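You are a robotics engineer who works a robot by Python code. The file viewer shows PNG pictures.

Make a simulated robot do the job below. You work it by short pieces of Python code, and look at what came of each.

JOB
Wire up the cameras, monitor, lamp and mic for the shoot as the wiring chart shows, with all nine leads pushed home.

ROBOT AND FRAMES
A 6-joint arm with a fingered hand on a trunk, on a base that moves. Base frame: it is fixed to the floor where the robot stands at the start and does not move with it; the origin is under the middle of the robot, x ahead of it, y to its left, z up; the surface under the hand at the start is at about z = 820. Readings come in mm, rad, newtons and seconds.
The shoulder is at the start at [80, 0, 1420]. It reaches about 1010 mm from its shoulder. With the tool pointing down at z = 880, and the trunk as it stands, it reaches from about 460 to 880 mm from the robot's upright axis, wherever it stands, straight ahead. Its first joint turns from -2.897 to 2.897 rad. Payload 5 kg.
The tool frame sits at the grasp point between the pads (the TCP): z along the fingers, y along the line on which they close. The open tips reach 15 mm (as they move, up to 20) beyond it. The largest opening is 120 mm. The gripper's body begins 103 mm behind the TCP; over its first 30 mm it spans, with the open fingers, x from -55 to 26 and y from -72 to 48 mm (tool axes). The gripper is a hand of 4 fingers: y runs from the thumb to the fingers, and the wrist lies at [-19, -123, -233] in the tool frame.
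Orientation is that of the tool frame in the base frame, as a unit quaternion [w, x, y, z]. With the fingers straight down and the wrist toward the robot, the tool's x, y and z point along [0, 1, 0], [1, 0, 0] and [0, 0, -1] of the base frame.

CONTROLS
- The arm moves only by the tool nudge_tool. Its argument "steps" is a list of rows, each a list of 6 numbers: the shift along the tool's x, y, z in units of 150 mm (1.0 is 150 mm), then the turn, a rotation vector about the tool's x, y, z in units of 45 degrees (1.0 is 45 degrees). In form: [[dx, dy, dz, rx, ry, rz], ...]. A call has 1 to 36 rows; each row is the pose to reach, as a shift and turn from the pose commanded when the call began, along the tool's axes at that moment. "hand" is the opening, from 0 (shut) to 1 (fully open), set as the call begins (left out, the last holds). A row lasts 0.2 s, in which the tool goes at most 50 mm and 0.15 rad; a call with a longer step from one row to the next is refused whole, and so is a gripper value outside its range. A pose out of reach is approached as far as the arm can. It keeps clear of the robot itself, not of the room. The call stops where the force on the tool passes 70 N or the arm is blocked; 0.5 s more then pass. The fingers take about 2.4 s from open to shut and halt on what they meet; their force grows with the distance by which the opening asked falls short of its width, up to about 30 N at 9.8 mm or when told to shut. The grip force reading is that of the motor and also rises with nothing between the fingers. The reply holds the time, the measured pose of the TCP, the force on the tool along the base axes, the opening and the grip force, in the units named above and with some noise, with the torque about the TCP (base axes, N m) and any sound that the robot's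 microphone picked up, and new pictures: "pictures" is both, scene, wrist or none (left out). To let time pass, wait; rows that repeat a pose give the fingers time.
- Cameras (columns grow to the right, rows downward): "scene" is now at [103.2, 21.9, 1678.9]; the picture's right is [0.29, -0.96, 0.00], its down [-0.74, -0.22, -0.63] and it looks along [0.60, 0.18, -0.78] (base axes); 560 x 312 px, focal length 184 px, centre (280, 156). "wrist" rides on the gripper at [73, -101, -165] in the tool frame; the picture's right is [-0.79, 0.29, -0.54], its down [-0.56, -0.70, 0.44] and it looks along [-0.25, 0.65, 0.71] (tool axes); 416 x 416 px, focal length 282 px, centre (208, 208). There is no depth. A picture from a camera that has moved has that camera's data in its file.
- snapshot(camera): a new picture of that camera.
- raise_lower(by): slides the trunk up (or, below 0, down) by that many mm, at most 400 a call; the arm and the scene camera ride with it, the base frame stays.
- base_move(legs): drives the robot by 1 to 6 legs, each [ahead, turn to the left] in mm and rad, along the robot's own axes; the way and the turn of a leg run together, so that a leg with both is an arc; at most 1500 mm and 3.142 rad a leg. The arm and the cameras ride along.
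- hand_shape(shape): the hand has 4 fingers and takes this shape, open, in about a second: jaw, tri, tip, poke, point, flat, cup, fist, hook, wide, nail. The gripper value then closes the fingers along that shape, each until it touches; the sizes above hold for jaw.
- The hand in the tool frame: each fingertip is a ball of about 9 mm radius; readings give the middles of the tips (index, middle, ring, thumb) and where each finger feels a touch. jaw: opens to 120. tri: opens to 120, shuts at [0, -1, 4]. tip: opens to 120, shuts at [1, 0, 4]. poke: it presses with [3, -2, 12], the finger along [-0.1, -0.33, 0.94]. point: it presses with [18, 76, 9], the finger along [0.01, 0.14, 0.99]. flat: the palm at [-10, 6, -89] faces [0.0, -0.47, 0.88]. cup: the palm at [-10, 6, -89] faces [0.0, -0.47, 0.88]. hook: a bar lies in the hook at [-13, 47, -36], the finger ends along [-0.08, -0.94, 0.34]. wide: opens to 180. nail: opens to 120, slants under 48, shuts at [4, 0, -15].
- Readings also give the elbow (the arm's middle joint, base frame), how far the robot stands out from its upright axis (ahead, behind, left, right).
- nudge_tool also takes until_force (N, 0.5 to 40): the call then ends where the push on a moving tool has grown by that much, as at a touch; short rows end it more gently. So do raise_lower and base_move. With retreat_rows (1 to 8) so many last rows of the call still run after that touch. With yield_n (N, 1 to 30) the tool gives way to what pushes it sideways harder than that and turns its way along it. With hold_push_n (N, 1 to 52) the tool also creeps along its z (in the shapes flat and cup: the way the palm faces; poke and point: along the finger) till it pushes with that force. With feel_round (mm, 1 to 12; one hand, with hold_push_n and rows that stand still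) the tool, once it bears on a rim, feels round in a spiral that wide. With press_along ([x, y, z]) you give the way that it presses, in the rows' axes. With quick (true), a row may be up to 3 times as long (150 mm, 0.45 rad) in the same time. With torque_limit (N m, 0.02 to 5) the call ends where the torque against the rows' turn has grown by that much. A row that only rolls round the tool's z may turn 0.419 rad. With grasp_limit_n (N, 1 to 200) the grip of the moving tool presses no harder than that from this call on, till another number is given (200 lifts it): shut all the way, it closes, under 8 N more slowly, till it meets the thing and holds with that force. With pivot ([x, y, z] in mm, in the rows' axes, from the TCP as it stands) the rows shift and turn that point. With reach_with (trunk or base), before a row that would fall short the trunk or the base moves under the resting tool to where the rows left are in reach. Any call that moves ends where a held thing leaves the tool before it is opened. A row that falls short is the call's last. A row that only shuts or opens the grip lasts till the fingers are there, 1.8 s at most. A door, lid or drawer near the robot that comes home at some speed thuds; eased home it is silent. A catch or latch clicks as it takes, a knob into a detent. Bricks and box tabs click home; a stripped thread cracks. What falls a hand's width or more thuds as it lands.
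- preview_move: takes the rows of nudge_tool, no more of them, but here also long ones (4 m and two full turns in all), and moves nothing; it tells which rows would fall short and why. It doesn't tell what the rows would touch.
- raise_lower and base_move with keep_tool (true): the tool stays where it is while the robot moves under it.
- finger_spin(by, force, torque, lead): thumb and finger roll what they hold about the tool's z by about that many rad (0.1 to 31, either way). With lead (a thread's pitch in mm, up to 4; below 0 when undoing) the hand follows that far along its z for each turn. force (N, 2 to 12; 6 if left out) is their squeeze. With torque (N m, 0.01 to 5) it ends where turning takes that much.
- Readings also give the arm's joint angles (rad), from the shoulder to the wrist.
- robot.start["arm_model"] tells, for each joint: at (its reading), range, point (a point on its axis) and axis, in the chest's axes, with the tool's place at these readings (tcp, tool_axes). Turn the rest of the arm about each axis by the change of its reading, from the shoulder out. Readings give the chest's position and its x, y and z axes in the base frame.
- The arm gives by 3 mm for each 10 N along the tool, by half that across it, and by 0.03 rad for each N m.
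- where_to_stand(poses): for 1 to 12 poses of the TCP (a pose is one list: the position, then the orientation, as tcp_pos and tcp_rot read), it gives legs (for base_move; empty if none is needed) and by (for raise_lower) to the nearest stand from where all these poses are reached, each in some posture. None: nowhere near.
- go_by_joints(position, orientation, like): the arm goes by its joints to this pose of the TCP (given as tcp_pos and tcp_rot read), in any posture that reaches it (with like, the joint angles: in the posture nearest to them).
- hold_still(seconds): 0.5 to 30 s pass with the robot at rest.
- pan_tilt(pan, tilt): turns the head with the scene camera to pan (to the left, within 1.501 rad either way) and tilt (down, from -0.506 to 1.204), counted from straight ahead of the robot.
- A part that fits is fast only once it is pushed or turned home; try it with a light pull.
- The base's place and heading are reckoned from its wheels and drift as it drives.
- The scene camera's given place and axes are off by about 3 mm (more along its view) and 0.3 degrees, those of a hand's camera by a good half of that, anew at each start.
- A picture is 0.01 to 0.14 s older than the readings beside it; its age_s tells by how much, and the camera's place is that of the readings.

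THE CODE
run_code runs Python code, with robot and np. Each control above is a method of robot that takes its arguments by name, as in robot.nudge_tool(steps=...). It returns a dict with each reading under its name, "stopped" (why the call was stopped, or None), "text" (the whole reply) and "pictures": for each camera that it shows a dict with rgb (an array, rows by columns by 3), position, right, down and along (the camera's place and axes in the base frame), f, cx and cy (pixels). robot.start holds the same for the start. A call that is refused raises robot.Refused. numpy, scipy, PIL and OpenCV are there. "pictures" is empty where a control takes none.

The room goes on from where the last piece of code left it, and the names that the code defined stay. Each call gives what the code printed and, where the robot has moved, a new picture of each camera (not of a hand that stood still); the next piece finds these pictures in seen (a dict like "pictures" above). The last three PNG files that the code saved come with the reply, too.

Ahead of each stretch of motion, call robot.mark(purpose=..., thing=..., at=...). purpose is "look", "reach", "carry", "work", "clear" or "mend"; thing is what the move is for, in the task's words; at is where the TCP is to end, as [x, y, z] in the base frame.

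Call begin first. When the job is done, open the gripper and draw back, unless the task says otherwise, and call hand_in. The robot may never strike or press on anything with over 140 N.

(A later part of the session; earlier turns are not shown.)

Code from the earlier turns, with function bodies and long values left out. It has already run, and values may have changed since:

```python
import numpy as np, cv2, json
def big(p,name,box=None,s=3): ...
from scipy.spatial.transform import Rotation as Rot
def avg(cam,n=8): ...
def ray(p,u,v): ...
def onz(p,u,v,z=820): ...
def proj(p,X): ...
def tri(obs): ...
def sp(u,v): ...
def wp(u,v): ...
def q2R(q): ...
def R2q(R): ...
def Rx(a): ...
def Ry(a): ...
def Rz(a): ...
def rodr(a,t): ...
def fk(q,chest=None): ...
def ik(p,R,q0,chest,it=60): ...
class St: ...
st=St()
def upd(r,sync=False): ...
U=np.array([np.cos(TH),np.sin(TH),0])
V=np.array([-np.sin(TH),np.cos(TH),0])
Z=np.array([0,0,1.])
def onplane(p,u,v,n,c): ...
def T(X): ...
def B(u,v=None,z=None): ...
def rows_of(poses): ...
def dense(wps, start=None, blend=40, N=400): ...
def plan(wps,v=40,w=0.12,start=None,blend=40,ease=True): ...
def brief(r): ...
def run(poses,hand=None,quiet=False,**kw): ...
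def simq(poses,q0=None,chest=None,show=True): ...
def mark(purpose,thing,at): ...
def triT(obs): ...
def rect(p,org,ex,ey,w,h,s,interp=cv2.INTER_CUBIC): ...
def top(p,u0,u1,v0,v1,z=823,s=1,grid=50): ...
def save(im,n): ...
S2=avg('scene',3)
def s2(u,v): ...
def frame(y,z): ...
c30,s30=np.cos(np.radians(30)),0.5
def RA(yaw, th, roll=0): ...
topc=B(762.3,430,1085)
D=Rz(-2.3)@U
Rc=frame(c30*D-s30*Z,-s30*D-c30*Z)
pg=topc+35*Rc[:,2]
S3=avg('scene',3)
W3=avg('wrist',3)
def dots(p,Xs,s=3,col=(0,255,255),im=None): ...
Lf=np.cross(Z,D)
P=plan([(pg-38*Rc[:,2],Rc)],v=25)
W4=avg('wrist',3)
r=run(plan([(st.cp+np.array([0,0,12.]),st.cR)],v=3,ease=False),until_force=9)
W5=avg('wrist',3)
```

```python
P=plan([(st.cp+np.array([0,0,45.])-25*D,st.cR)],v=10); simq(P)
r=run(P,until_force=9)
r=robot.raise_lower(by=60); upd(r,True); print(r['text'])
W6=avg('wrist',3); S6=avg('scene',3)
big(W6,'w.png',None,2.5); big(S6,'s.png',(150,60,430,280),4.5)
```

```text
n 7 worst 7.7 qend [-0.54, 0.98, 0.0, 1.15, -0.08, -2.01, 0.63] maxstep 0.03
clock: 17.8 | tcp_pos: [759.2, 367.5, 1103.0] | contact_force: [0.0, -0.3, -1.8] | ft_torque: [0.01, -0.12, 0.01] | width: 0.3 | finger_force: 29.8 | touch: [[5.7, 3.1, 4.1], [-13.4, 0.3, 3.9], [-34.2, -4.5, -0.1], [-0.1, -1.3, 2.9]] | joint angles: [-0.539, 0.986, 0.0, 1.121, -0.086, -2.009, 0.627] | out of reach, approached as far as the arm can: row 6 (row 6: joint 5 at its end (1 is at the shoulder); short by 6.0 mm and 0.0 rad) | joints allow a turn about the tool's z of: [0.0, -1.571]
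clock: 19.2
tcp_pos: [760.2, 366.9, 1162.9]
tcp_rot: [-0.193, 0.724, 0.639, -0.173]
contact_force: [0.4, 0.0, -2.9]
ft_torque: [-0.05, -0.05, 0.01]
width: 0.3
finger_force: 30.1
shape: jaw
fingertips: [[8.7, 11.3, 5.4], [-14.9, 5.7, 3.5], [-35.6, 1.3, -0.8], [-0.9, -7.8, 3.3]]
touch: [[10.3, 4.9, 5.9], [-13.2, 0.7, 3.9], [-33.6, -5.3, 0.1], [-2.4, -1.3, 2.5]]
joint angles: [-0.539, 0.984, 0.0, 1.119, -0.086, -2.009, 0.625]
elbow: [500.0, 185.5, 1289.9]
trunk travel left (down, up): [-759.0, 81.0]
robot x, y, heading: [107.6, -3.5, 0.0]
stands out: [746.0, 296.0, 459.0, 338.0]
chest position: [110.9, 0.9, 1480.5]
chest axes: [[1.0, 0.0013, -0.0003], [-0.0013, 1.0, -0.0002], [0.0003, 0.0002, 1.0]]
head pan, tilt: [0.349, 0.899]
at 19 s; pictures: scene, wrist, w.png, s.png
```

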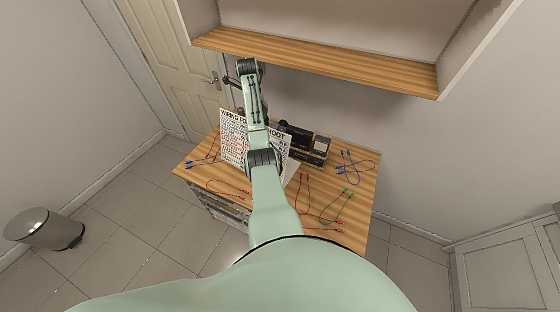

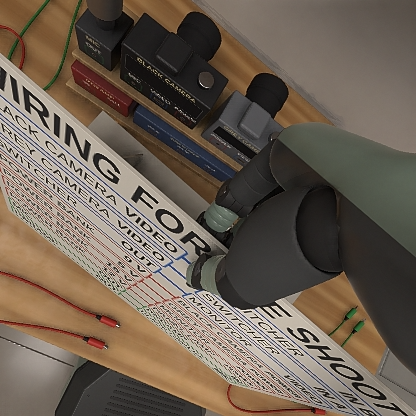

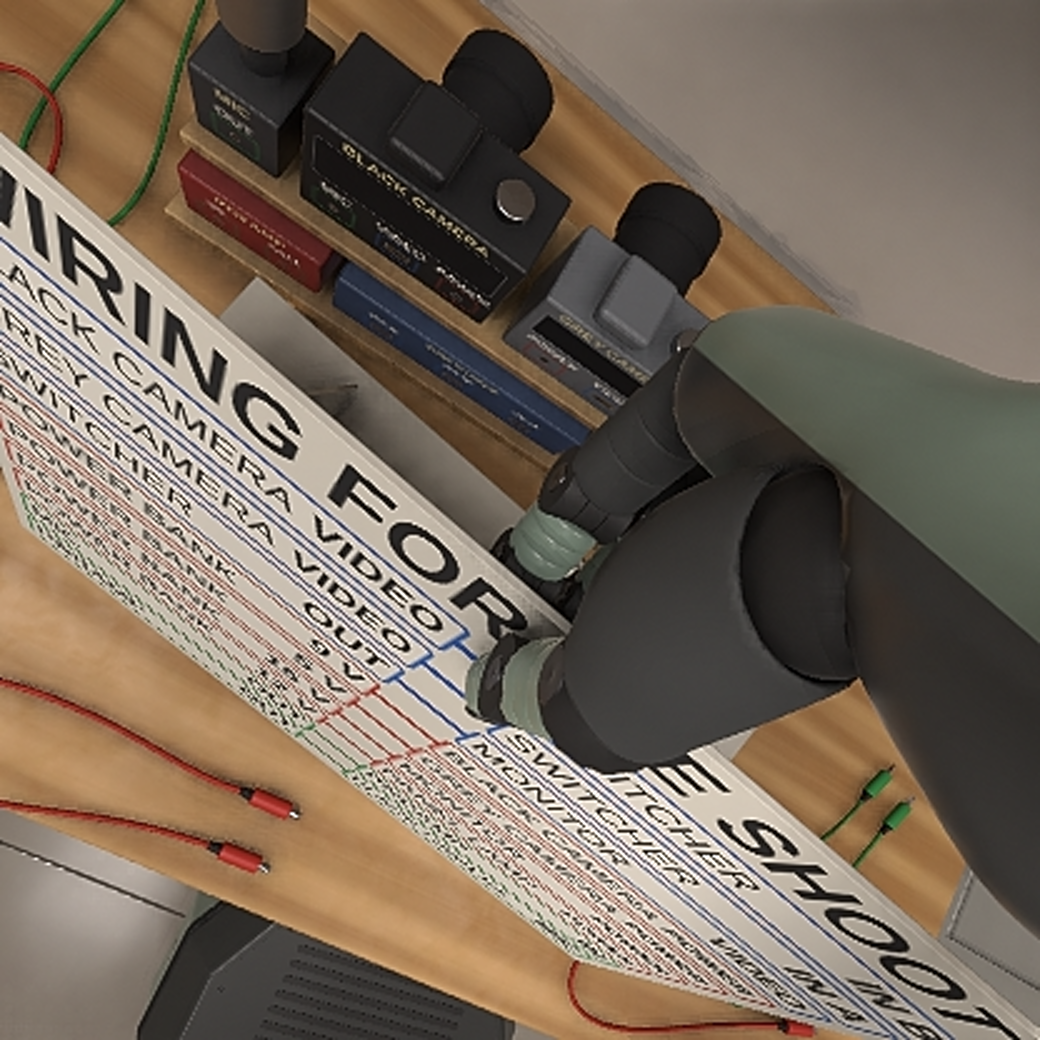

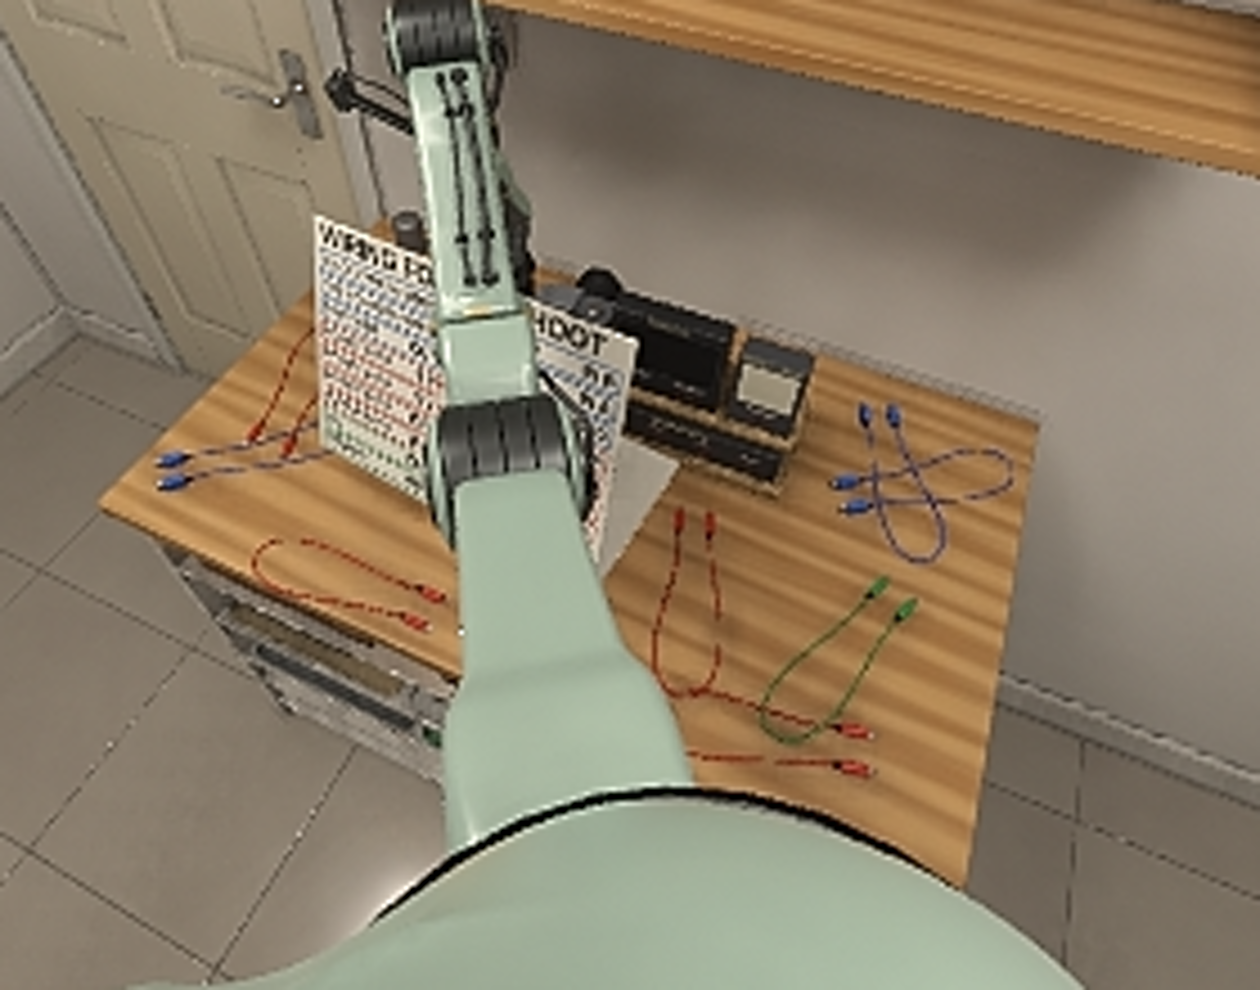

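```python
from scipy.optimize import least_squares
Lf=np.cross(Z,D); dn=-s30*D-c30*Z
print(T(onz(W3,*wp(130,467),822)),T(onz(W3,*wp(580,1148),821)))
CH0=dict(TL=topc+211*Lf,TR=topc-211*Lf,BL=topc+211*Lf+304*dn,BR=topc-211*Lf+304*dn)
CH0['RL']=CH0['BL']+188*D; CH0['RR']=CH0['BR']+188*D
print({k:T(v) for k,v in CH0.items()})
def fitchart(obs,x0=None):
    def res(x):
        R=Rot.from_rotvec(x[3:]).as_matrix()
        return np.concatenate([proj(p,R@(CH0[k]-pg)+x[:3])-[u,v] for p,k,u,v in obs])
    s=least_squares(res,x0 if x0 is not None else np.r_[st.p,0,0,0]); R=Rot.from_rotvec(s.x[3:]).as_matrix()
    print('res',np.round(s.fun,1)); return s.x[:3],R
def s6(u,v): return (150+u/4.5,60+v/4.5)
cpos,cR=fitchart([(S6,'TL',*s6(316,214)),(S6,'TR',*s6(638,338)),(S6,'BL',*s6(320,447)),(S6,'RR',*s6(681,462)),(W6,'BL',20/2.5,528/2.5),(W6,'BR',575/2.5,960/2.5),(W6,'RL',258/2.5,278/2.5)])
print(cpos,st.p,np.degrees(Rot.from_matrix(cR).as_rotvec()),'in tool',np.degrees(st.R.T@Rot.from_matrix(cR).as_rotvec()))
for k in CH0: print(k,T(cR@(CH0[k]-pg)+cpos))
for z in (150,250,350): print(z,[ (onz(W6,u/2.5,v/2.5,z)-[110,0,0]).round() for u,v in ((218,902),(190,925),(138,1025),(512,1025))])
```

```text
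[812. 639. 822.] [602.4 223.4 821. ]
{'TL': array([ 770.8,  640.8, 1085. ]), 'TR': array([ 753.8,  219.2, 1085. ]), 'BL': array([618.9, 646.9, 821.7]), 'BR': array([602. , 225.3, 821.7]), 'RL': array([806.7, 639.4, 821.7]), 'RR': array([789.8, 217.7, 821.7])}
res [-0.  -1.   0.7  0.7  1.4 -1.2  0.7  0.3  0.9 -1.1  0.2  0.6 -1.9  0.7]
[ 754.4  360.5 1165.2] [ 760.2  366.9 1162.9] [-7.2 -8.6 -7.1] in tool [-9.4 -1.7  9.2]
TL [ 768.1  633.4 1178.1]
TR [ 696.3  219.5 1217.8]
BL [660.  624.9 894. ]
BR [588.3 211.  933.8]
RL [843.1 596.2 925.9]
RR [771.3 182.3 965.6]
150 [array([118., 266., 150.]), array([ 76., 288., 150.]), array([-76., 291., 150.]), array([  69., -294.,  150.])]
250 [array([163., 280., 250.]), array([123., 301., 250.]), array([-15., 303., 250.]), array([ 118., -233.,  250.])]
350 [array([207., 295., 350.]), array([171., 313., 350.]), array([ 45., 315., 350.]), array([ 166., -172.,  350.])]
at 19 s; pictures: none, as the robot has not moved
```

```python
mark('carry','wiring chart',B(170,-1250,1114))
r=robot.raise_lower(by=78); upd(r,True); print(r['fingertips'],r['stopped'])
r=robot.base_move(legs=[[-200,0],[0,-1.15],[330,-0.25]]); upd(r,True); print(r['text'])
r=robot.pan_tilt(pan=-0.2,tilt=0.7); upd(r)
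W7=avg('wrist',3); S7=avg('scene',3)
big(W7,'w.png',None,2); big(S7,'s.png',None,2.5)
```

```text
[[6.3, 8.9, 3.1], [-13.9, 6.9, 4.1], [-34.7, 3.6, -0.5], [-2.1, -8.2, 2.5]] None
clock: 28.2
tcp_pos: [498.3, -886.8, 1241.2]
tcp_rot: [-0.259, 0.965, 0.033, -0.011]
contact_force: [0.6, 0.6, -2.4]
ft_torque: [-0.04, 0.03, 0.04]
width: 0.3
finger_force: 29.9
shape: jaw
fingertips: [[7.3, 8.4, 2.8], [-13.9, 6.9, 4.1], [-36.7, 5.1, -0.6], [0.5, -7.2, 2.7]]
touch: [[6.5, 3.4, 4.9], [-12.6, 0.9, 5.0], [-34.9, -2.1, 0.4], [0.4, -1.5, 3.1]]
joint angles: [-0.539, 0.986, 0.0, 1.124, -0.087, -2.014, 0.625]
elbow: [274.2, -665.1, 1363.4]
trunk travel left (down, up): [-835.0, 5.0]
robot x, y, heading: [16.2, -319.9, -1.38]
stands out: [746.0, 296.0, 459.0, 338.0]
chest position: [16.8, -321.8, 1557.0]
chest axes: [[0.1927, -0.9813, -0.0013], [0.9813, 0.1927, -0.0002], [0.0004, -0.0013, 1.0]]
head pan, tilt: [0.349, 0.899]
at 30 s; pictures: scene, wrist, w.png, s.png
```

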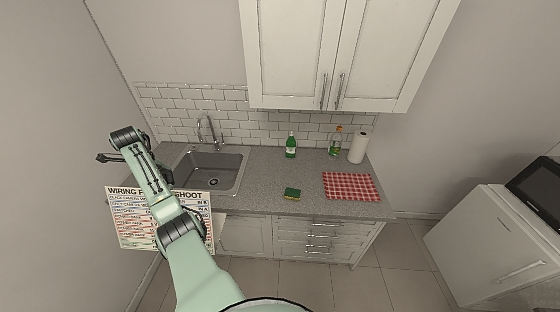

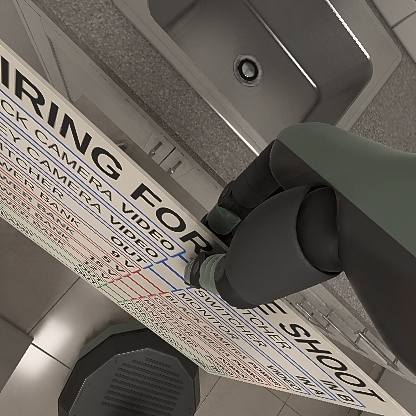

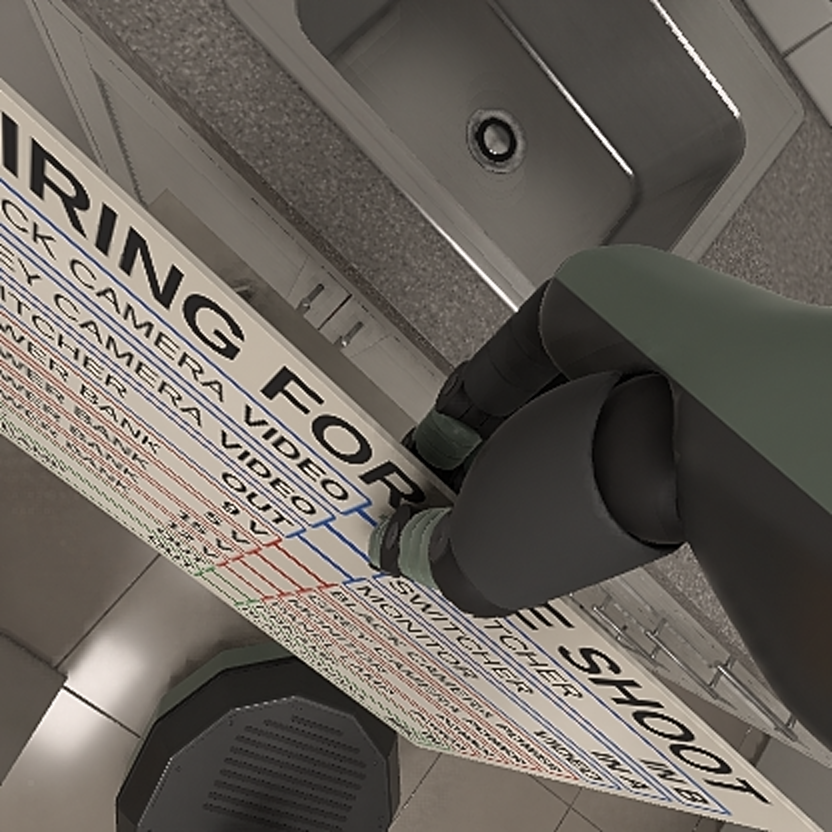

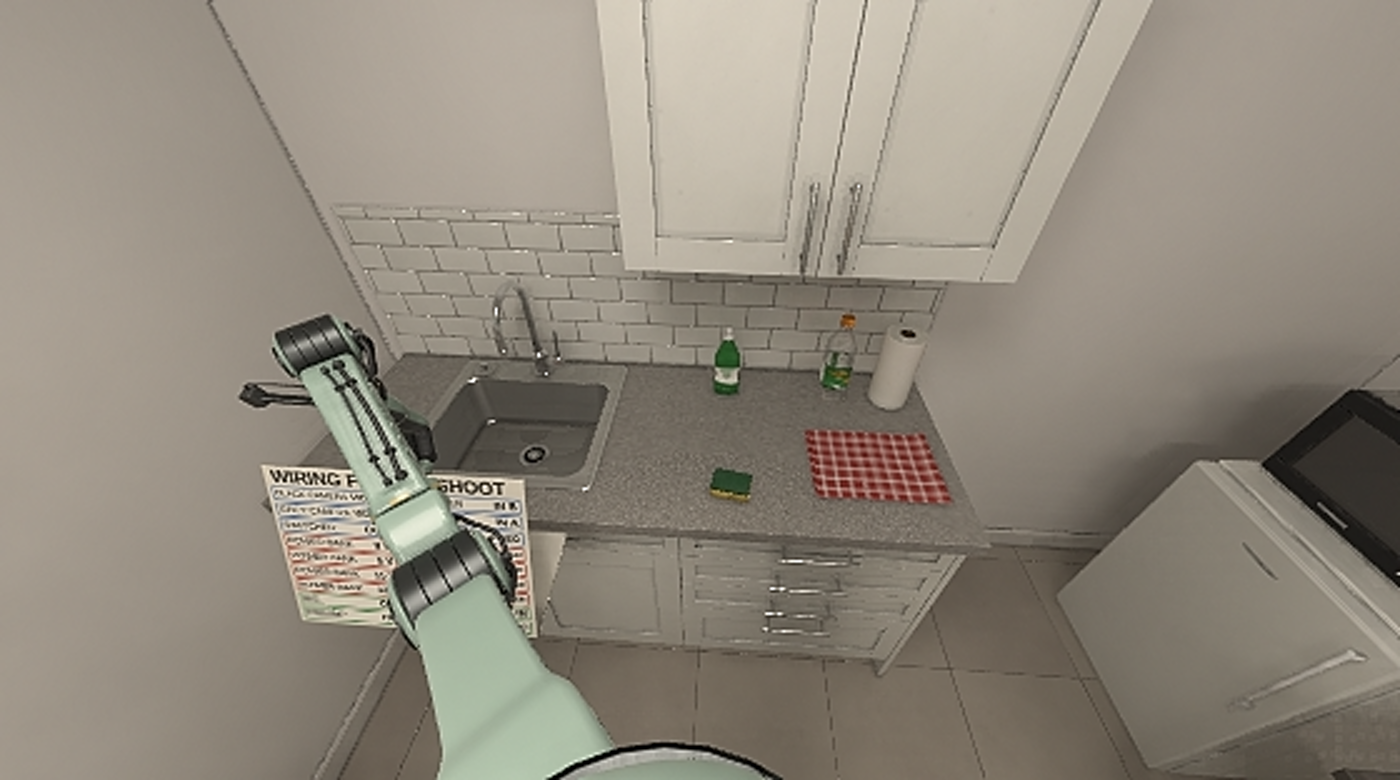

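```python
print('upper cab corner',triT([(S2,*s2(1043,184)),(S7,*s2(626,268))]))
print('sink FR',triT([(S2,*s2(893,381)),(S7,*s2(586,489))]))
print('sink BR',triT([(S2,*s2(957,316)),(S7,*s2(627,367)),(W7,803/2,118/2)]))
print('towel FL',triT([(S2,*s2(1148,495)),(S7,*s2(818,497))]))
print('towel BL',triT([(S2,*s2(1160,438)),(S7,*s2(806,430))]))
for n,uv in dict(sinkFR=(586,489),sinkBR=(627,367),spL=(711,497),spR=(750,500),edge=(650,528),edge2=(985,543)).items(): print(n,T(onz(S7,*s2(*uv),880)))
cpos,cR=fitchart([(S7,'TL',*s2(262,465)),(S7,'TR',*s2(525,479)),(S7,'BL',*s2(301,623)),(S7,'BR',*s2(537,637)),(S7,'RR',*s2(565,534)),(W7,'BR',417/2,749/2)],np.r_[st.p,0,0,-1.4])
print(cpos,st.p)
for k in CH0: print(k,T(cR@(CH0[k]-pg)+cpos))
inR=st.R.T@cR; inp=st.R.T@(cpos-st.p); print(inp,np.degrees(Rot.from_matrix(inR@Rc).as_rotvec()))
print(T(st.chest[0]))
```

```text
upper cab corner (array([  275.3, -1304. ,  1406.8]), [[-1.7, -1.3], [2.0, 0.9]])
sink FR (array([  377.8, -1096.3,   935.7]), [[-1.4, -1.2], [1.8, 0.5]])
sink BR (array([  391.7, -1625.7,   901.4]), [[-0.7, -1.3], [1.3, 0.4], [-2.2, 1.1]])
towel FL (array([ -180.8, -1153.6,   894.3]), [[-1.7, -0.8], [1.2, 0.1]])
towel BL (array([ -177.7, -1395.6,   885.9]), [[-2.1, -0.9], [1.4, 0.2]])
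sinkFR [  410.5 -1141.    880. ]
sinkBR [  411.2 -1657.4   880. ]
spL [   90.8 -1142.8   880. ]
spR [   -6.8 -1141.8   880. ]
edge [  228.8 -1041.7   880. ]
edge2 [ -545.3 -1066.8   880. ]
res [-0.7 -0.3  0.  -0.9  0.4 -0.   0.9  0.1  0.8  0.3 -0.6 -0. ]
[ 498.8 -888.5 1242.9] [ 499.5 -887.2 1241.5]
TL [ 786.2 -849.2 1276. ]
TR [ 364.4 -861.3 1273.8]
BL [ 784.1 -726.4  998. ]
BR [ 362.3 -738.5  995.8]
RL [ 789.4 -913.2 1018.2]
RR [ 367.5 -925.3 1016. ]
[-0.8  0.4 -1.9] [-6.2  3.8  6.3]
[  43.1 -317.1 1555.3]
at 30 s; pictures: none, as the robot has not moved
```

```python
A=np.array([onz(S2,*s2(*uv),880) for uv in ((893,381),(957,316),(1148,495),(1160,438),(1380,594))])
Bq=np.array([onz(S7,*s2(*uv),880) for uv in ((586,489),(627,367),(818,497),(806,430),(950,503))])
def rigid2(A,Bq):
    a=A[:,:2]-A[:,:2].mean(0);b=Bq[:,:2]-Bq[:,:2].mean(0)
    th=np.arctan2((a[:,0]*b[:,1]-a[:,1]*b[:,0]).sum(),(a*b).sum()); R=Rz(np.degrees(th)); t=Bq.mean(0)-R@A.mean(0); t[2]=0
    return R,t,np.degrees(th)
R_,t_,th=rigid2(A,Bq); print(th,t_,(A@R_.T+t_-Bq))
def xf(p,R,t):
    q=dict(p); q['position']=R@p['position']+t
    for k in ('right','down','along'): q[k]=R@p[k]
    return q
print('cab',triT([(xf(S2,R_,t_),*s2(1043,184)),(S7,*s2(626,268))]))
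# plan: base forward, then swing
def basepred(legs,ch=None):
    cp,cR=ch or st.chest; cp=cp.copy(); h=np.arctan2(cR[1,0],cR[0,0]); h0=h; c0=cp.copy()
    for a,t in legs:
        if abs(t)<1e-6: cp[:2]+=a*np.array([np.cos(h),np.sin(h)])
        else: cp[:2]+=a/t*np.array([np.sin(h+t)-np.sin(h),-np.cos(h+t)+np.cos(h)])
        h+=t
    Rr=Rz(np.degrees(h-h0)); return (cp,Rr@cR),(lambda p:Rr@(p-c0)+cp),Rr
legs=[[190,-0.28]]
ch,fp,Rr=basepred(legs); print(T(ch[0]),T(fp(st.p)))
Rw=Rz(-180+2.3)   # chart's turn from where it stood
Rt=Rw@inR.T
for z in (1241,1170,1120):
  for dz in (0,-60,-120):
    q,e,a=ik(B(210,-1225,z),Rt,st.q,(ch[0]+[0,0,dz],ch[1])); pts=fk(q,(ch[0]+[0,0,dz],ch[1]))[2]; print(z,dz,np.round(q,2).tolist(),round(e,1),T(pts[5]),T(B(210,-1225,z)+Rt@[73,-101,-165]))
```

```text
-0.11371414141413137 [25.7  6.8  0. ] [[ -3.2 -17.2   0. ]
 [ -0.7  15.4  -0. ]
 [  6.7   0.7   0. ]
 [  1.9   6.6   0. ]
 [ -4.7  -5.5  -0. ]]
cab (array([  295.7, -1347. ,  1390.4]), [[-0.1, -0.1], [0.2, 0.1]])
[  69.9 -504.6 1555.3] [  437.3 -1154.1  1241.5]
1241 0 [-0.16, 0.89, 0.0, 1.35, -0.02, -2.01, 1.59] 58.7 [  169.1 -1208.   1507.9] [  203.5 -1298.6  1434.1]
1241 -60 [-0.16, 0.99, 0.0, 1.37, -0.02, -2.01, 1.59] 90.4 [  168.7 -1204.8  1516.3] [  203.5 -1298.6  1434.1]
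1241 -120 [-0.16, 1.1, 0.0, 1.37, -0.02, -2.01, 1.58] 118.8 [  168.1 -1199.6  1526.3] [  203.5 -1298.6  1434.1]
1170 0 [-0.16, 0.8, 0.0, 1.29, -0.02, -2.01, 1.59] 19.0 [  169.2 -1209.4  1431.2] [  203.5 -1298.6  1363.1]
1170 -60 [-0.16, 0.87, 0.0, 1.34, -0.02, -2.01, 1.59] 52.7 [  169.1 -1208.4  1435.7] [  203.5 -1298.6  1363.1]
1170 -120 [-0.16, 0.97, 0.0, 1.37, -0.02, -2.01, 1.59] 84.7 [  168.8 -1205.5  1443.6] [  203.5 -1298.6  1363.1]
1120 0 [-0.16, 0.75, 0.0, 1.23, -0.01, -1.97, 1.59] 0.0 [  169.2 -1209.5  1380.5] [  203.5 -1298.6  1313.1]
1120 -60 [-0.16, 0.81, 0.0, 1.3, -0.02, -2.01, 1.59] 24.7 [  169.2 -1209.4  1381.6] [  203.5 -1298.6  1313.1]
1120 -120 [-0.16, 0.89, 0.0, 1.35, -0.02, -2.01, 1.59] 58.2 [  169.1 -1208.1  1386.8] [  203.5 -1298.6  1313.1]
at 30 s; pictures: none, as the robot has not moved
```

```python
legs=[[125,-0.3]]
r=robot.base_move(legs=legs); upd(r,True); print(T(st.p),T(st.chest[0]),r['fingertips'])
P=plan([(B(210,-1225,1175),Rt)],v=30,w=0.11); qs=simq(P); print(qs[:,5].round(2).tolist())
print(robot.preview_move(steps=rows_of(P))['text'])
```

```text
[  413.1 -1098.1  1239.5] [  59.5 -442.2 1555. ] [[7.3, 8.4, 2.8], [-13.9, 6.9, 4.1], [-35.4, 5.3, -0.6], [-0.5, -7.1, 2.5]]
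n 14 worst 1.1 qend [-0.18, 0.99, 0.0, 0.9, -0.02, -1.89, 1.6] maxstep 0.08
[-2.01, -2.01, -2.01, -2.01, -2.0, -2.0, -1.99, -1.98, -1.97, -1.95, -1.94, -1.92, -1.9, -1.89]
every row is in reach
fingertips at the last pose, as now bent (base frame): [[98.0, -1242.0, 1169.0], [99.0, -1221.0, 1170.0], [98.0, -1199.0, 1174.0], [111.0, -1235.0, 1179.0]]
at 32 s; pictures: scene, wrist
```

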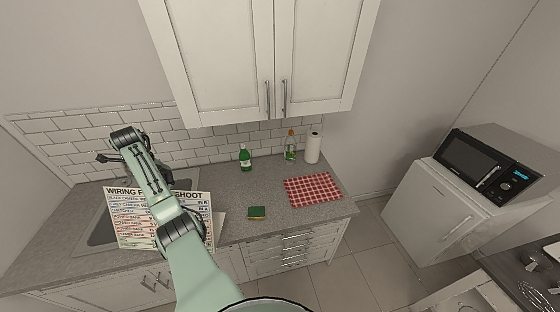

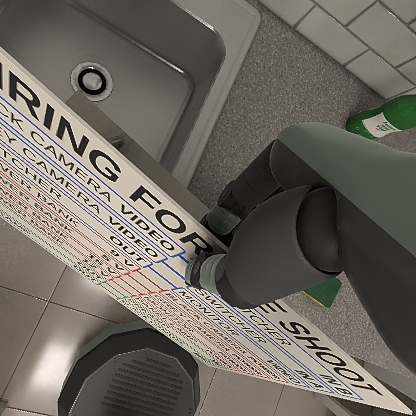

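```python
r=run(P); print(r['fingertips'])
W8=avg('wrist',3); S8=avg('scene',3)
cpos=st.p+st.R@inp; cR=st.R@inR
pts=[cR@(CH0[k]-pg)+cpos for k in CH0]
save(dots(W8,pts,2),'w.png'); save(dots(S8,pts+[[p[0],p[1],880] for p in pts[2:]],5)[500:1400,700:1900],'s.png')
```

```text
clock: 34.8 | tcp_pos: [103.1, -1234.3, 1176.6] | contact_force: [0.0, -0.5, -2.9] | ft_torque: [0.0, 0.09, 0.01] | width: 0.3 | finger_force: 31.0 | touch: [[7.2, 2.8, 5.1], [-13.4, 0.6, 4.6], [-34.8, -1.7, 0.9], [-0.4, -1.3, 1.3]] | joint angles: [-0.18, 0.979, 0.0, 0.929, -0.017, -1.899, 1.597] | joints allow a turn about the tool's z of: [0.349, -2.618]
[[7.3, 8.4, 2.8], [-13.9, 6.9, 4.1], [-35.2, 5.1, 0.5], [-0.5, -8.3, 2.2]]
at 35 s; pictures: scene, wrist, w.png, s.png
```

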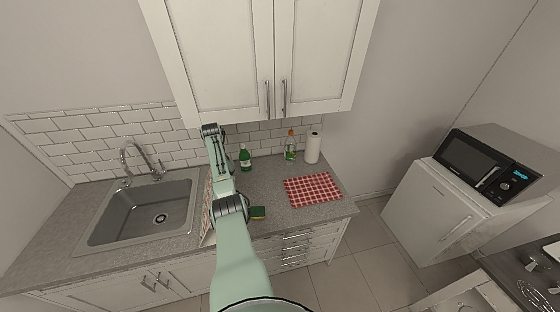

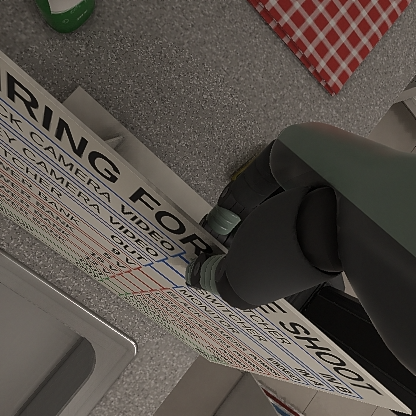

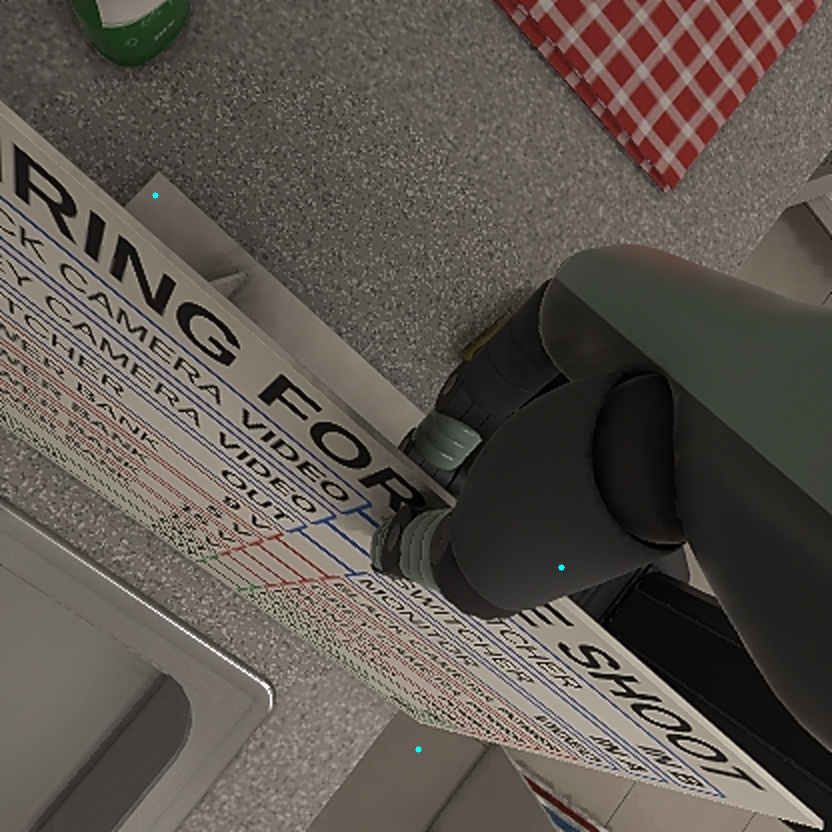

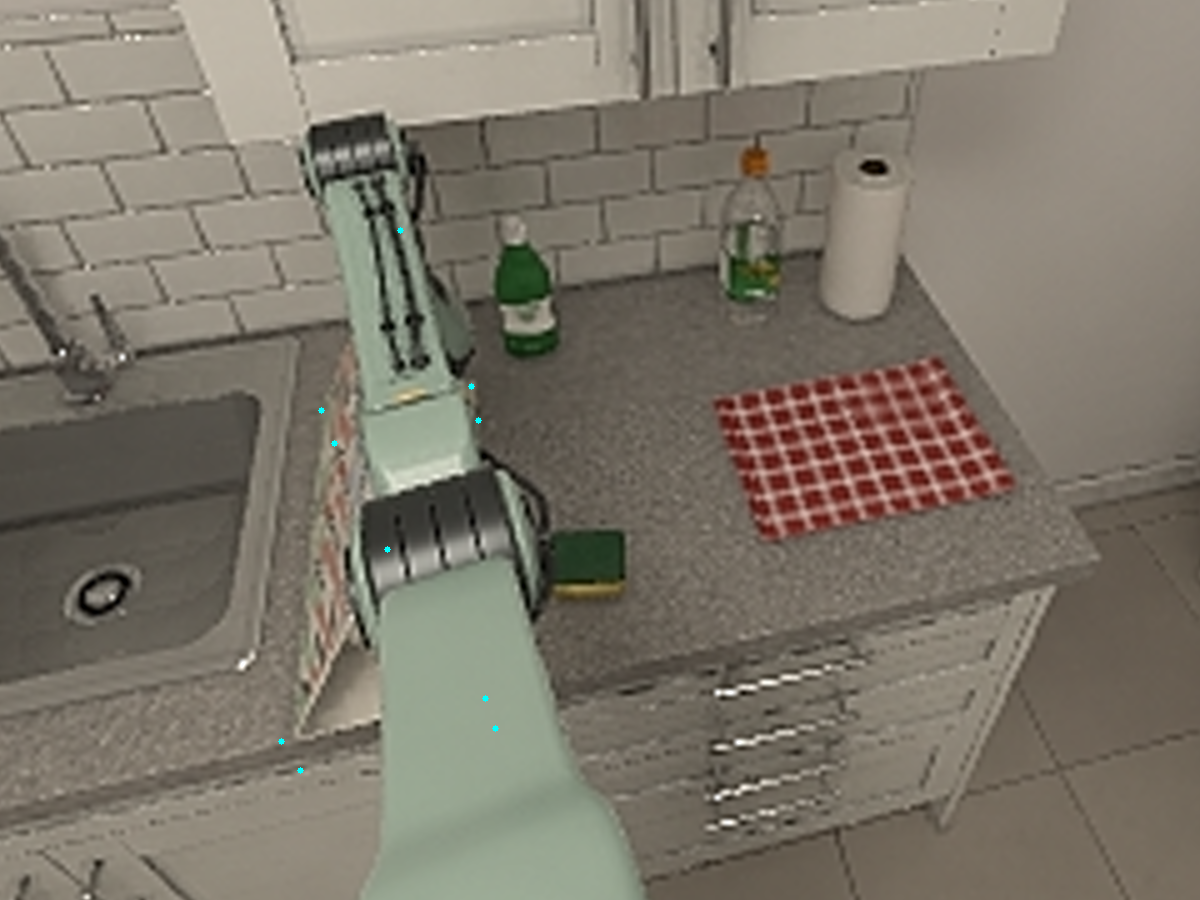

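```python
r=run(plan([(B(222,-1228,1132),Rt)],v=20))
r=run(plan([(B(222,-1228,1124),Rt),(B(210,-1228,1114),Rt),(B(210,-1228,1100),Rt)],v=3,blend=3,ease=False),until_force=4)
print(T(st.p))
r=robot.hold_still(seconds=0.5); upd(r); brief(r)
W9=avg('wrist',3); S9=avg('scene',3)
cpos=st.p+st.R@inp; cR=st.R@inR
pts=[cR@(CH0[k]-pg)+cpos for k in CH0]
save(dots(W9,pts,2),'w.png'); save(dots(S9,pts,5)[500:1400,700:1900],'s.png')
```

```text
clock: 36.2 | tcp_pos: [110.6, -1239.8, 1144.7] | contact_force: [-4.8, 3.3, 16.3] | ft_torque: [0.05, 0.02, 0.0] | width: 0.3 | finger_force: 30.0 | touch: [[7.1, 0.4, 4.0], [-14.4, -0.9, 4.2], [-36.0, -4.5, -0.1], [-0.9, -2.7, 3.2]] | joint angles: [-0.19, 0.986, 0.0, 0.812, -0.014, -1.784, 1.611] | joints allow a turn about the tool's z of: [0.175, -2.443]
STOPPED stopped in row 2: the force on the tool changed by as much as was asked; the commanded pose now lies on the row's line, as far along as the tool got
clock: 37.1 | tcp_pos: [111.7, -1242.2, 1146.0] | contact_force: [0.7, -2.4, 3.0] | ft_torque: [0.01, 0.02, 0.04] | width: 0.3 | finger_force: 30.1 | touch: [[8.5, 1.9, 4.8], [-13.9, -0.8, 3.9], [-34.9, -4.1, 0.3], [-0.4, -2.0, 3.6]] | joint angles: [-0.187, 0.983, 0.0, 0.826, -0.01, -1.787, 1.609] | joints allow a turn about the tool's z of: [0.175, -2.443] | stopped in row 2: the force on the tool changed by as much as was asked; the commanded pose now lies on the row's line, as far along as the tool got
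[  220.6 -1227.5  1146. ]
clock: 37.6 | tcp_pos: [111.7, -1242.1, 1145.9] | contact_force: [0.2, 0.6, 4.1] | mean force: [-0.52, 0.69, 3.92] | ft_torque: [0.01, 0.03, 0.02] | width: 0.3 | finger_force: 30.0 | touch: [[9.2, 2.6, 4.9], [-14.6, -1.4, 3.8], [-34.0, -3.6, -0.3], [0.2, -3.1, 3.2]] | joint angles: [-0.188, 0.983, 0.0, 0.824, -0.01, -1.785, 1.609]
at 38 s; pictures: scene, wrist, w.png, s.png
```

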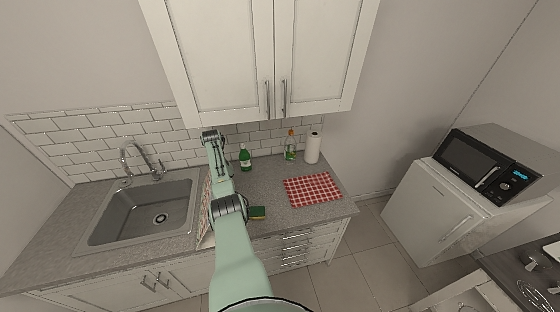

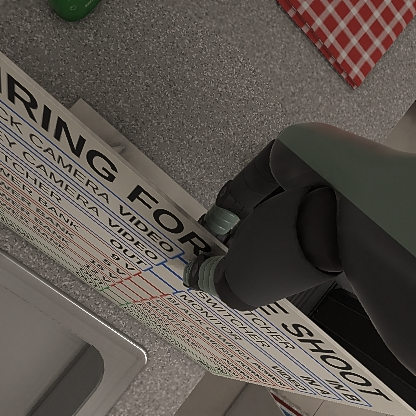

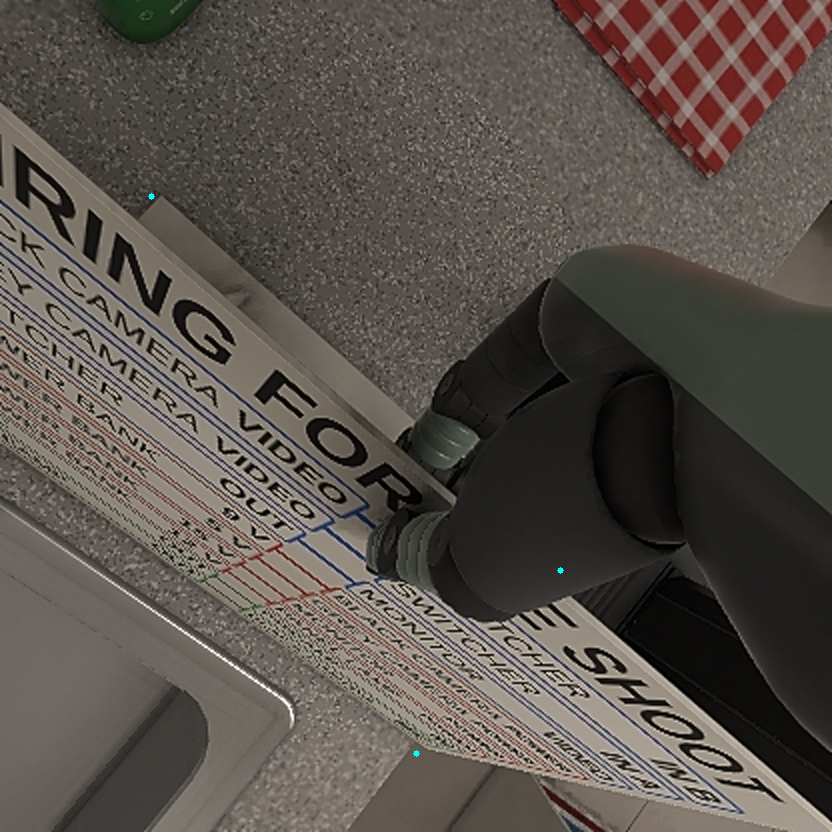

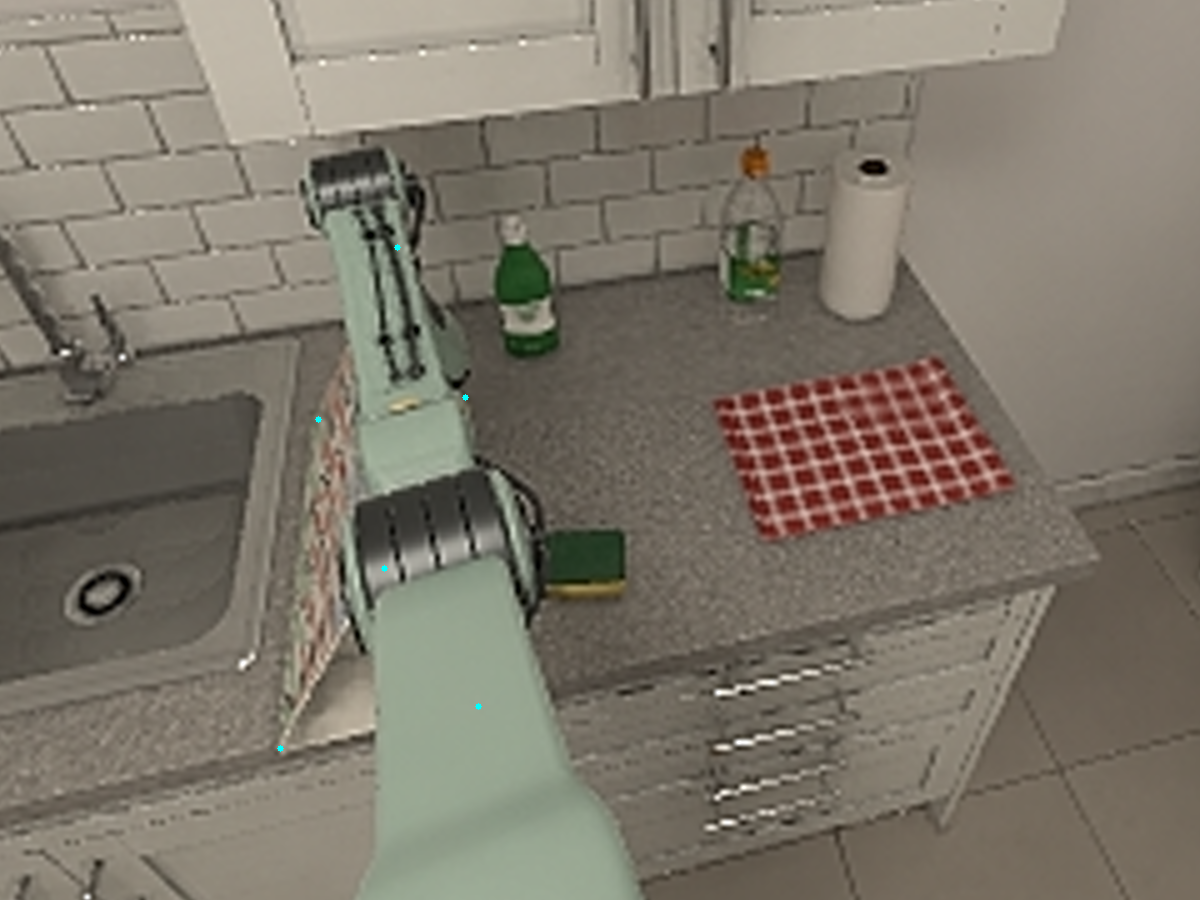

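```python
print('sink',triT([(W8,272/2,700/2),(W9,293/2,715/2),(S9,947/5,1162/5)]))
print('towel',triT([(W8,670/2,190/2),(W9,712/2,178/2),(S9,1462/5,1040/5)]))
print('cab',triT([(S7,*s2(626,268)),(S9,(700+232)/5,(500+143)/5)]),triT([(S2,*s2(1043,184)),(S9,(700+232)/5,(500+143)/5)]))
CHART_PARK=dict(p=st.p.copy(),R=st.R.copy(),chest=st.chest,W=W9,S=S9)
p0=st.cp.copy();R0=st.cR.copy()
wps=[(p0-62*R0[:,2]+55*V,R0@Rx(6)),(B(170,-1080,1245),RA(-91,40))]
P=plan(wps,v=40,w=0.13,blend=25); qs=simq(P)
for (p,R),q in zip(P,qs): print(T(p),T(p+R@[73,-101,-165]),q.round(2).tolist())
print(robot.preview_move(steps=rows_of(P))['text'])
```

```text
sink (array([  393.2, -1118.8,   907.2]), [[-0.9, 0.8], [-2.1, 3.6], [1.5, 0.0]])
towel (array([ -166.8, -1146.2,   920.9]), [[-1.3, 2.4], [-0.8, 2.2], [0.8, -1.1]])
cab (array([  279.2, -1276.6,  1425.5]), [[-0.2, -0.2], [0.3, 0.2]]) (array([  274.6, -1293. ,  1411. ]), [[-1.7, -1.7], [3.2, 1.0]])
n 11 worst 26.5 qend [-0.55, 0.41, 0.0, 1.95, -0.99, -1.93, 1.79] maxstep 0.23
[  211.5 -1214.9  1158.3] [  198.8 -1286.   1352. ] [-0.17, 0.94, 0.0, 0.95, 0.02, -1.87, 1.6]
[  193.5 -1189.5  1182.9] [  171.1 -1261.8  1375.3] [-0.13, 0.87, 0.0, 1.16, 0.07, -2.01, 1.58]
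[  182.6 -1167.   1200.6] [  164.9 -1226.5  1397.8] [-0.13, 0.79, 0.0, 1.38, 0.03, -2.01, 1.61]
[  180.9 -1155.1  1206.6] [  177.3 -1197.   1409.1] [-0.18, 0.72, 0.0, 1.54, -0.1, -2.01, 1.63]
[  179.1 -1143.2  1212.7] [  190.9 -1167.9  1417.7] [-0.23, 0.67, 0.0, 1.66, -0.23, -2.01, 1.64]
[  177.4 -1131.3  1218.8] [  205.4 -1139.6  1423.5] [-0.29, 0.61, 0.0, 1.76, -0.37, -2.01, 1.65]
[  175.7 -1119.3  1224.9] [  220.6 -1112.2  1426.6] [-0.35, 0.56, 0.0, 1.83, -0.51, -2.01, 1.67]
[  174.  -1107.4  1231. ] [  236.2 -1086.   1427. ] [-0.41, 0.51, 0.0, 1.89, -0.66, -2.01, 1.69]
[  172.2 -1095.5  1237.1] [  251.8 -1061.2  1424.8] [-0.47, 0.46, 0.0, 1.93, -0.8, -1.98, 1.73]
[  170.5 -1083.6  1243.2] [  267.3 -1038.2  1420.2] [-0.54, 0.42, 0.0, 1.95, -0.94, -1.94, 1.77]
[  170. -1080.  1245.] [  271.9 -1031.6  1418.3] [-0.55, 0.41, 0.0, 1.95, -0.99, -1.93, 1.79]
would fall short: row 3, 4, 5, 6, 7, 8, 9, 10, 11 (row 3: joint 5 at its end (1 is at the shoulder); short by 30.0 mm and 0.07 rad; another posture of the arm reaches the last pose; with reach_with the robot looks for a place from which the rows are in reach)
fingertips at the last pose, as now bent (base frame): [[67.0, -1099.0, 1244.0], [70.0, -1081.0, 1230.0], [75.0, -1063.0, 1220.0], [83.0, -1095.0, 1239.0]]
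at 38 s; pictures: scene, wrist
```

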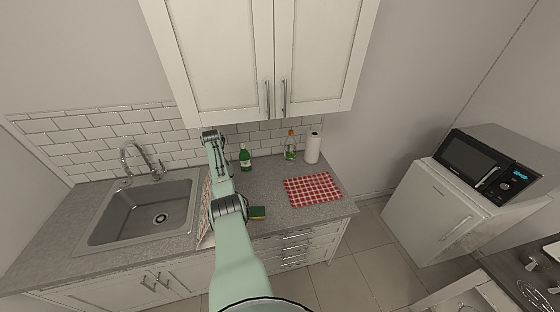

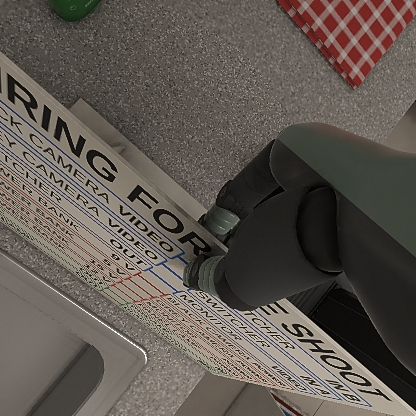

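```python
wps=[(p0-62*R0[:,2]+35*V+6*Z,R0@Ry(17))]
P=plan(wps,v=20,w=0.1); qs=simq(P)
for (p,R),q in zip(P,qs): print(T(p),T(p+R@[73,-101,-165]),q.round(2).tolist())
mark('clear','wiring chart',wps[-1][0])
r=run([(p0,R0)],hand=0.42)
r=run(P)
S10=avg('scene',2); big(S10,'s.png',(140,100,380,280),5)
```

```text
n 5 worst 0.0 qend [-0.16, 0.73, 0.0, 1.47, -0.03, -1.94, 1.74] maxstep 0.2
[  215.8 -1223.4  1153.3] [  205.5 -1287.6  1349.6] [-0.18, 0.94, 0.0, 0.94, -0.01, -1.83, 1.63]
[  206.1 -1215.2  1168. ] [  191.4 -1266.5  1367.8] [-0.18, 0.86, 0.0, 1.14, -0.02, -1.88, 1.66]
[  196.5 -1207.   1182.7] [  177.8 -1245.   1385.1] [-0.17, 0.8, 0.0, 1.3, -0.02, -1.92, 1.7]
[  186.8 -1198.7  1197.4] [  164.8 -1223.2  1401.6] [-0.16, 0.74, 0.0, 1.43, -0.03, -1.94, 1.73]
[  183.9 -1196.3  1201.8] [  161.1 -1216.6  1406.3] [-0.16, 0.73, 0.0, 1.47, -0.03, -1.94, 1.74]
clock: 40.4 | tcp_pos: [112.4, -1243.6, 1144.2] | contact_force: [-0.1, 0.0, -0.8] | mean force: [-0.08, 0.11, 0.08] | ft_torque: [0.03, -0.02, 0.02] | width: 49.8 | finger_force: 0.0 | joint angles: [-0.187, 0.988, 0.0, 0.815, -0.009, -1.785, 1.611] | joints allow a turn about the tool's z of: [0.175, -2.443]
clock: 41.9 | tcp_pos: [79.2, -1207.1, 1196.0] | contact_force: [-0.2, -0.6, -0.4] | ft_torque: [-0.01, 0.04, -0.04] | width: 50.1 | finger_force: 0.1 | joint angles: [-0.161, 0.721, 0.0, 1.477, -0.042, -1.946, 1.747] | joints allow a turn about the tool's z of: [0.175, -3.665]
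at 42 s; pictures: scene, wrist, s.png
```

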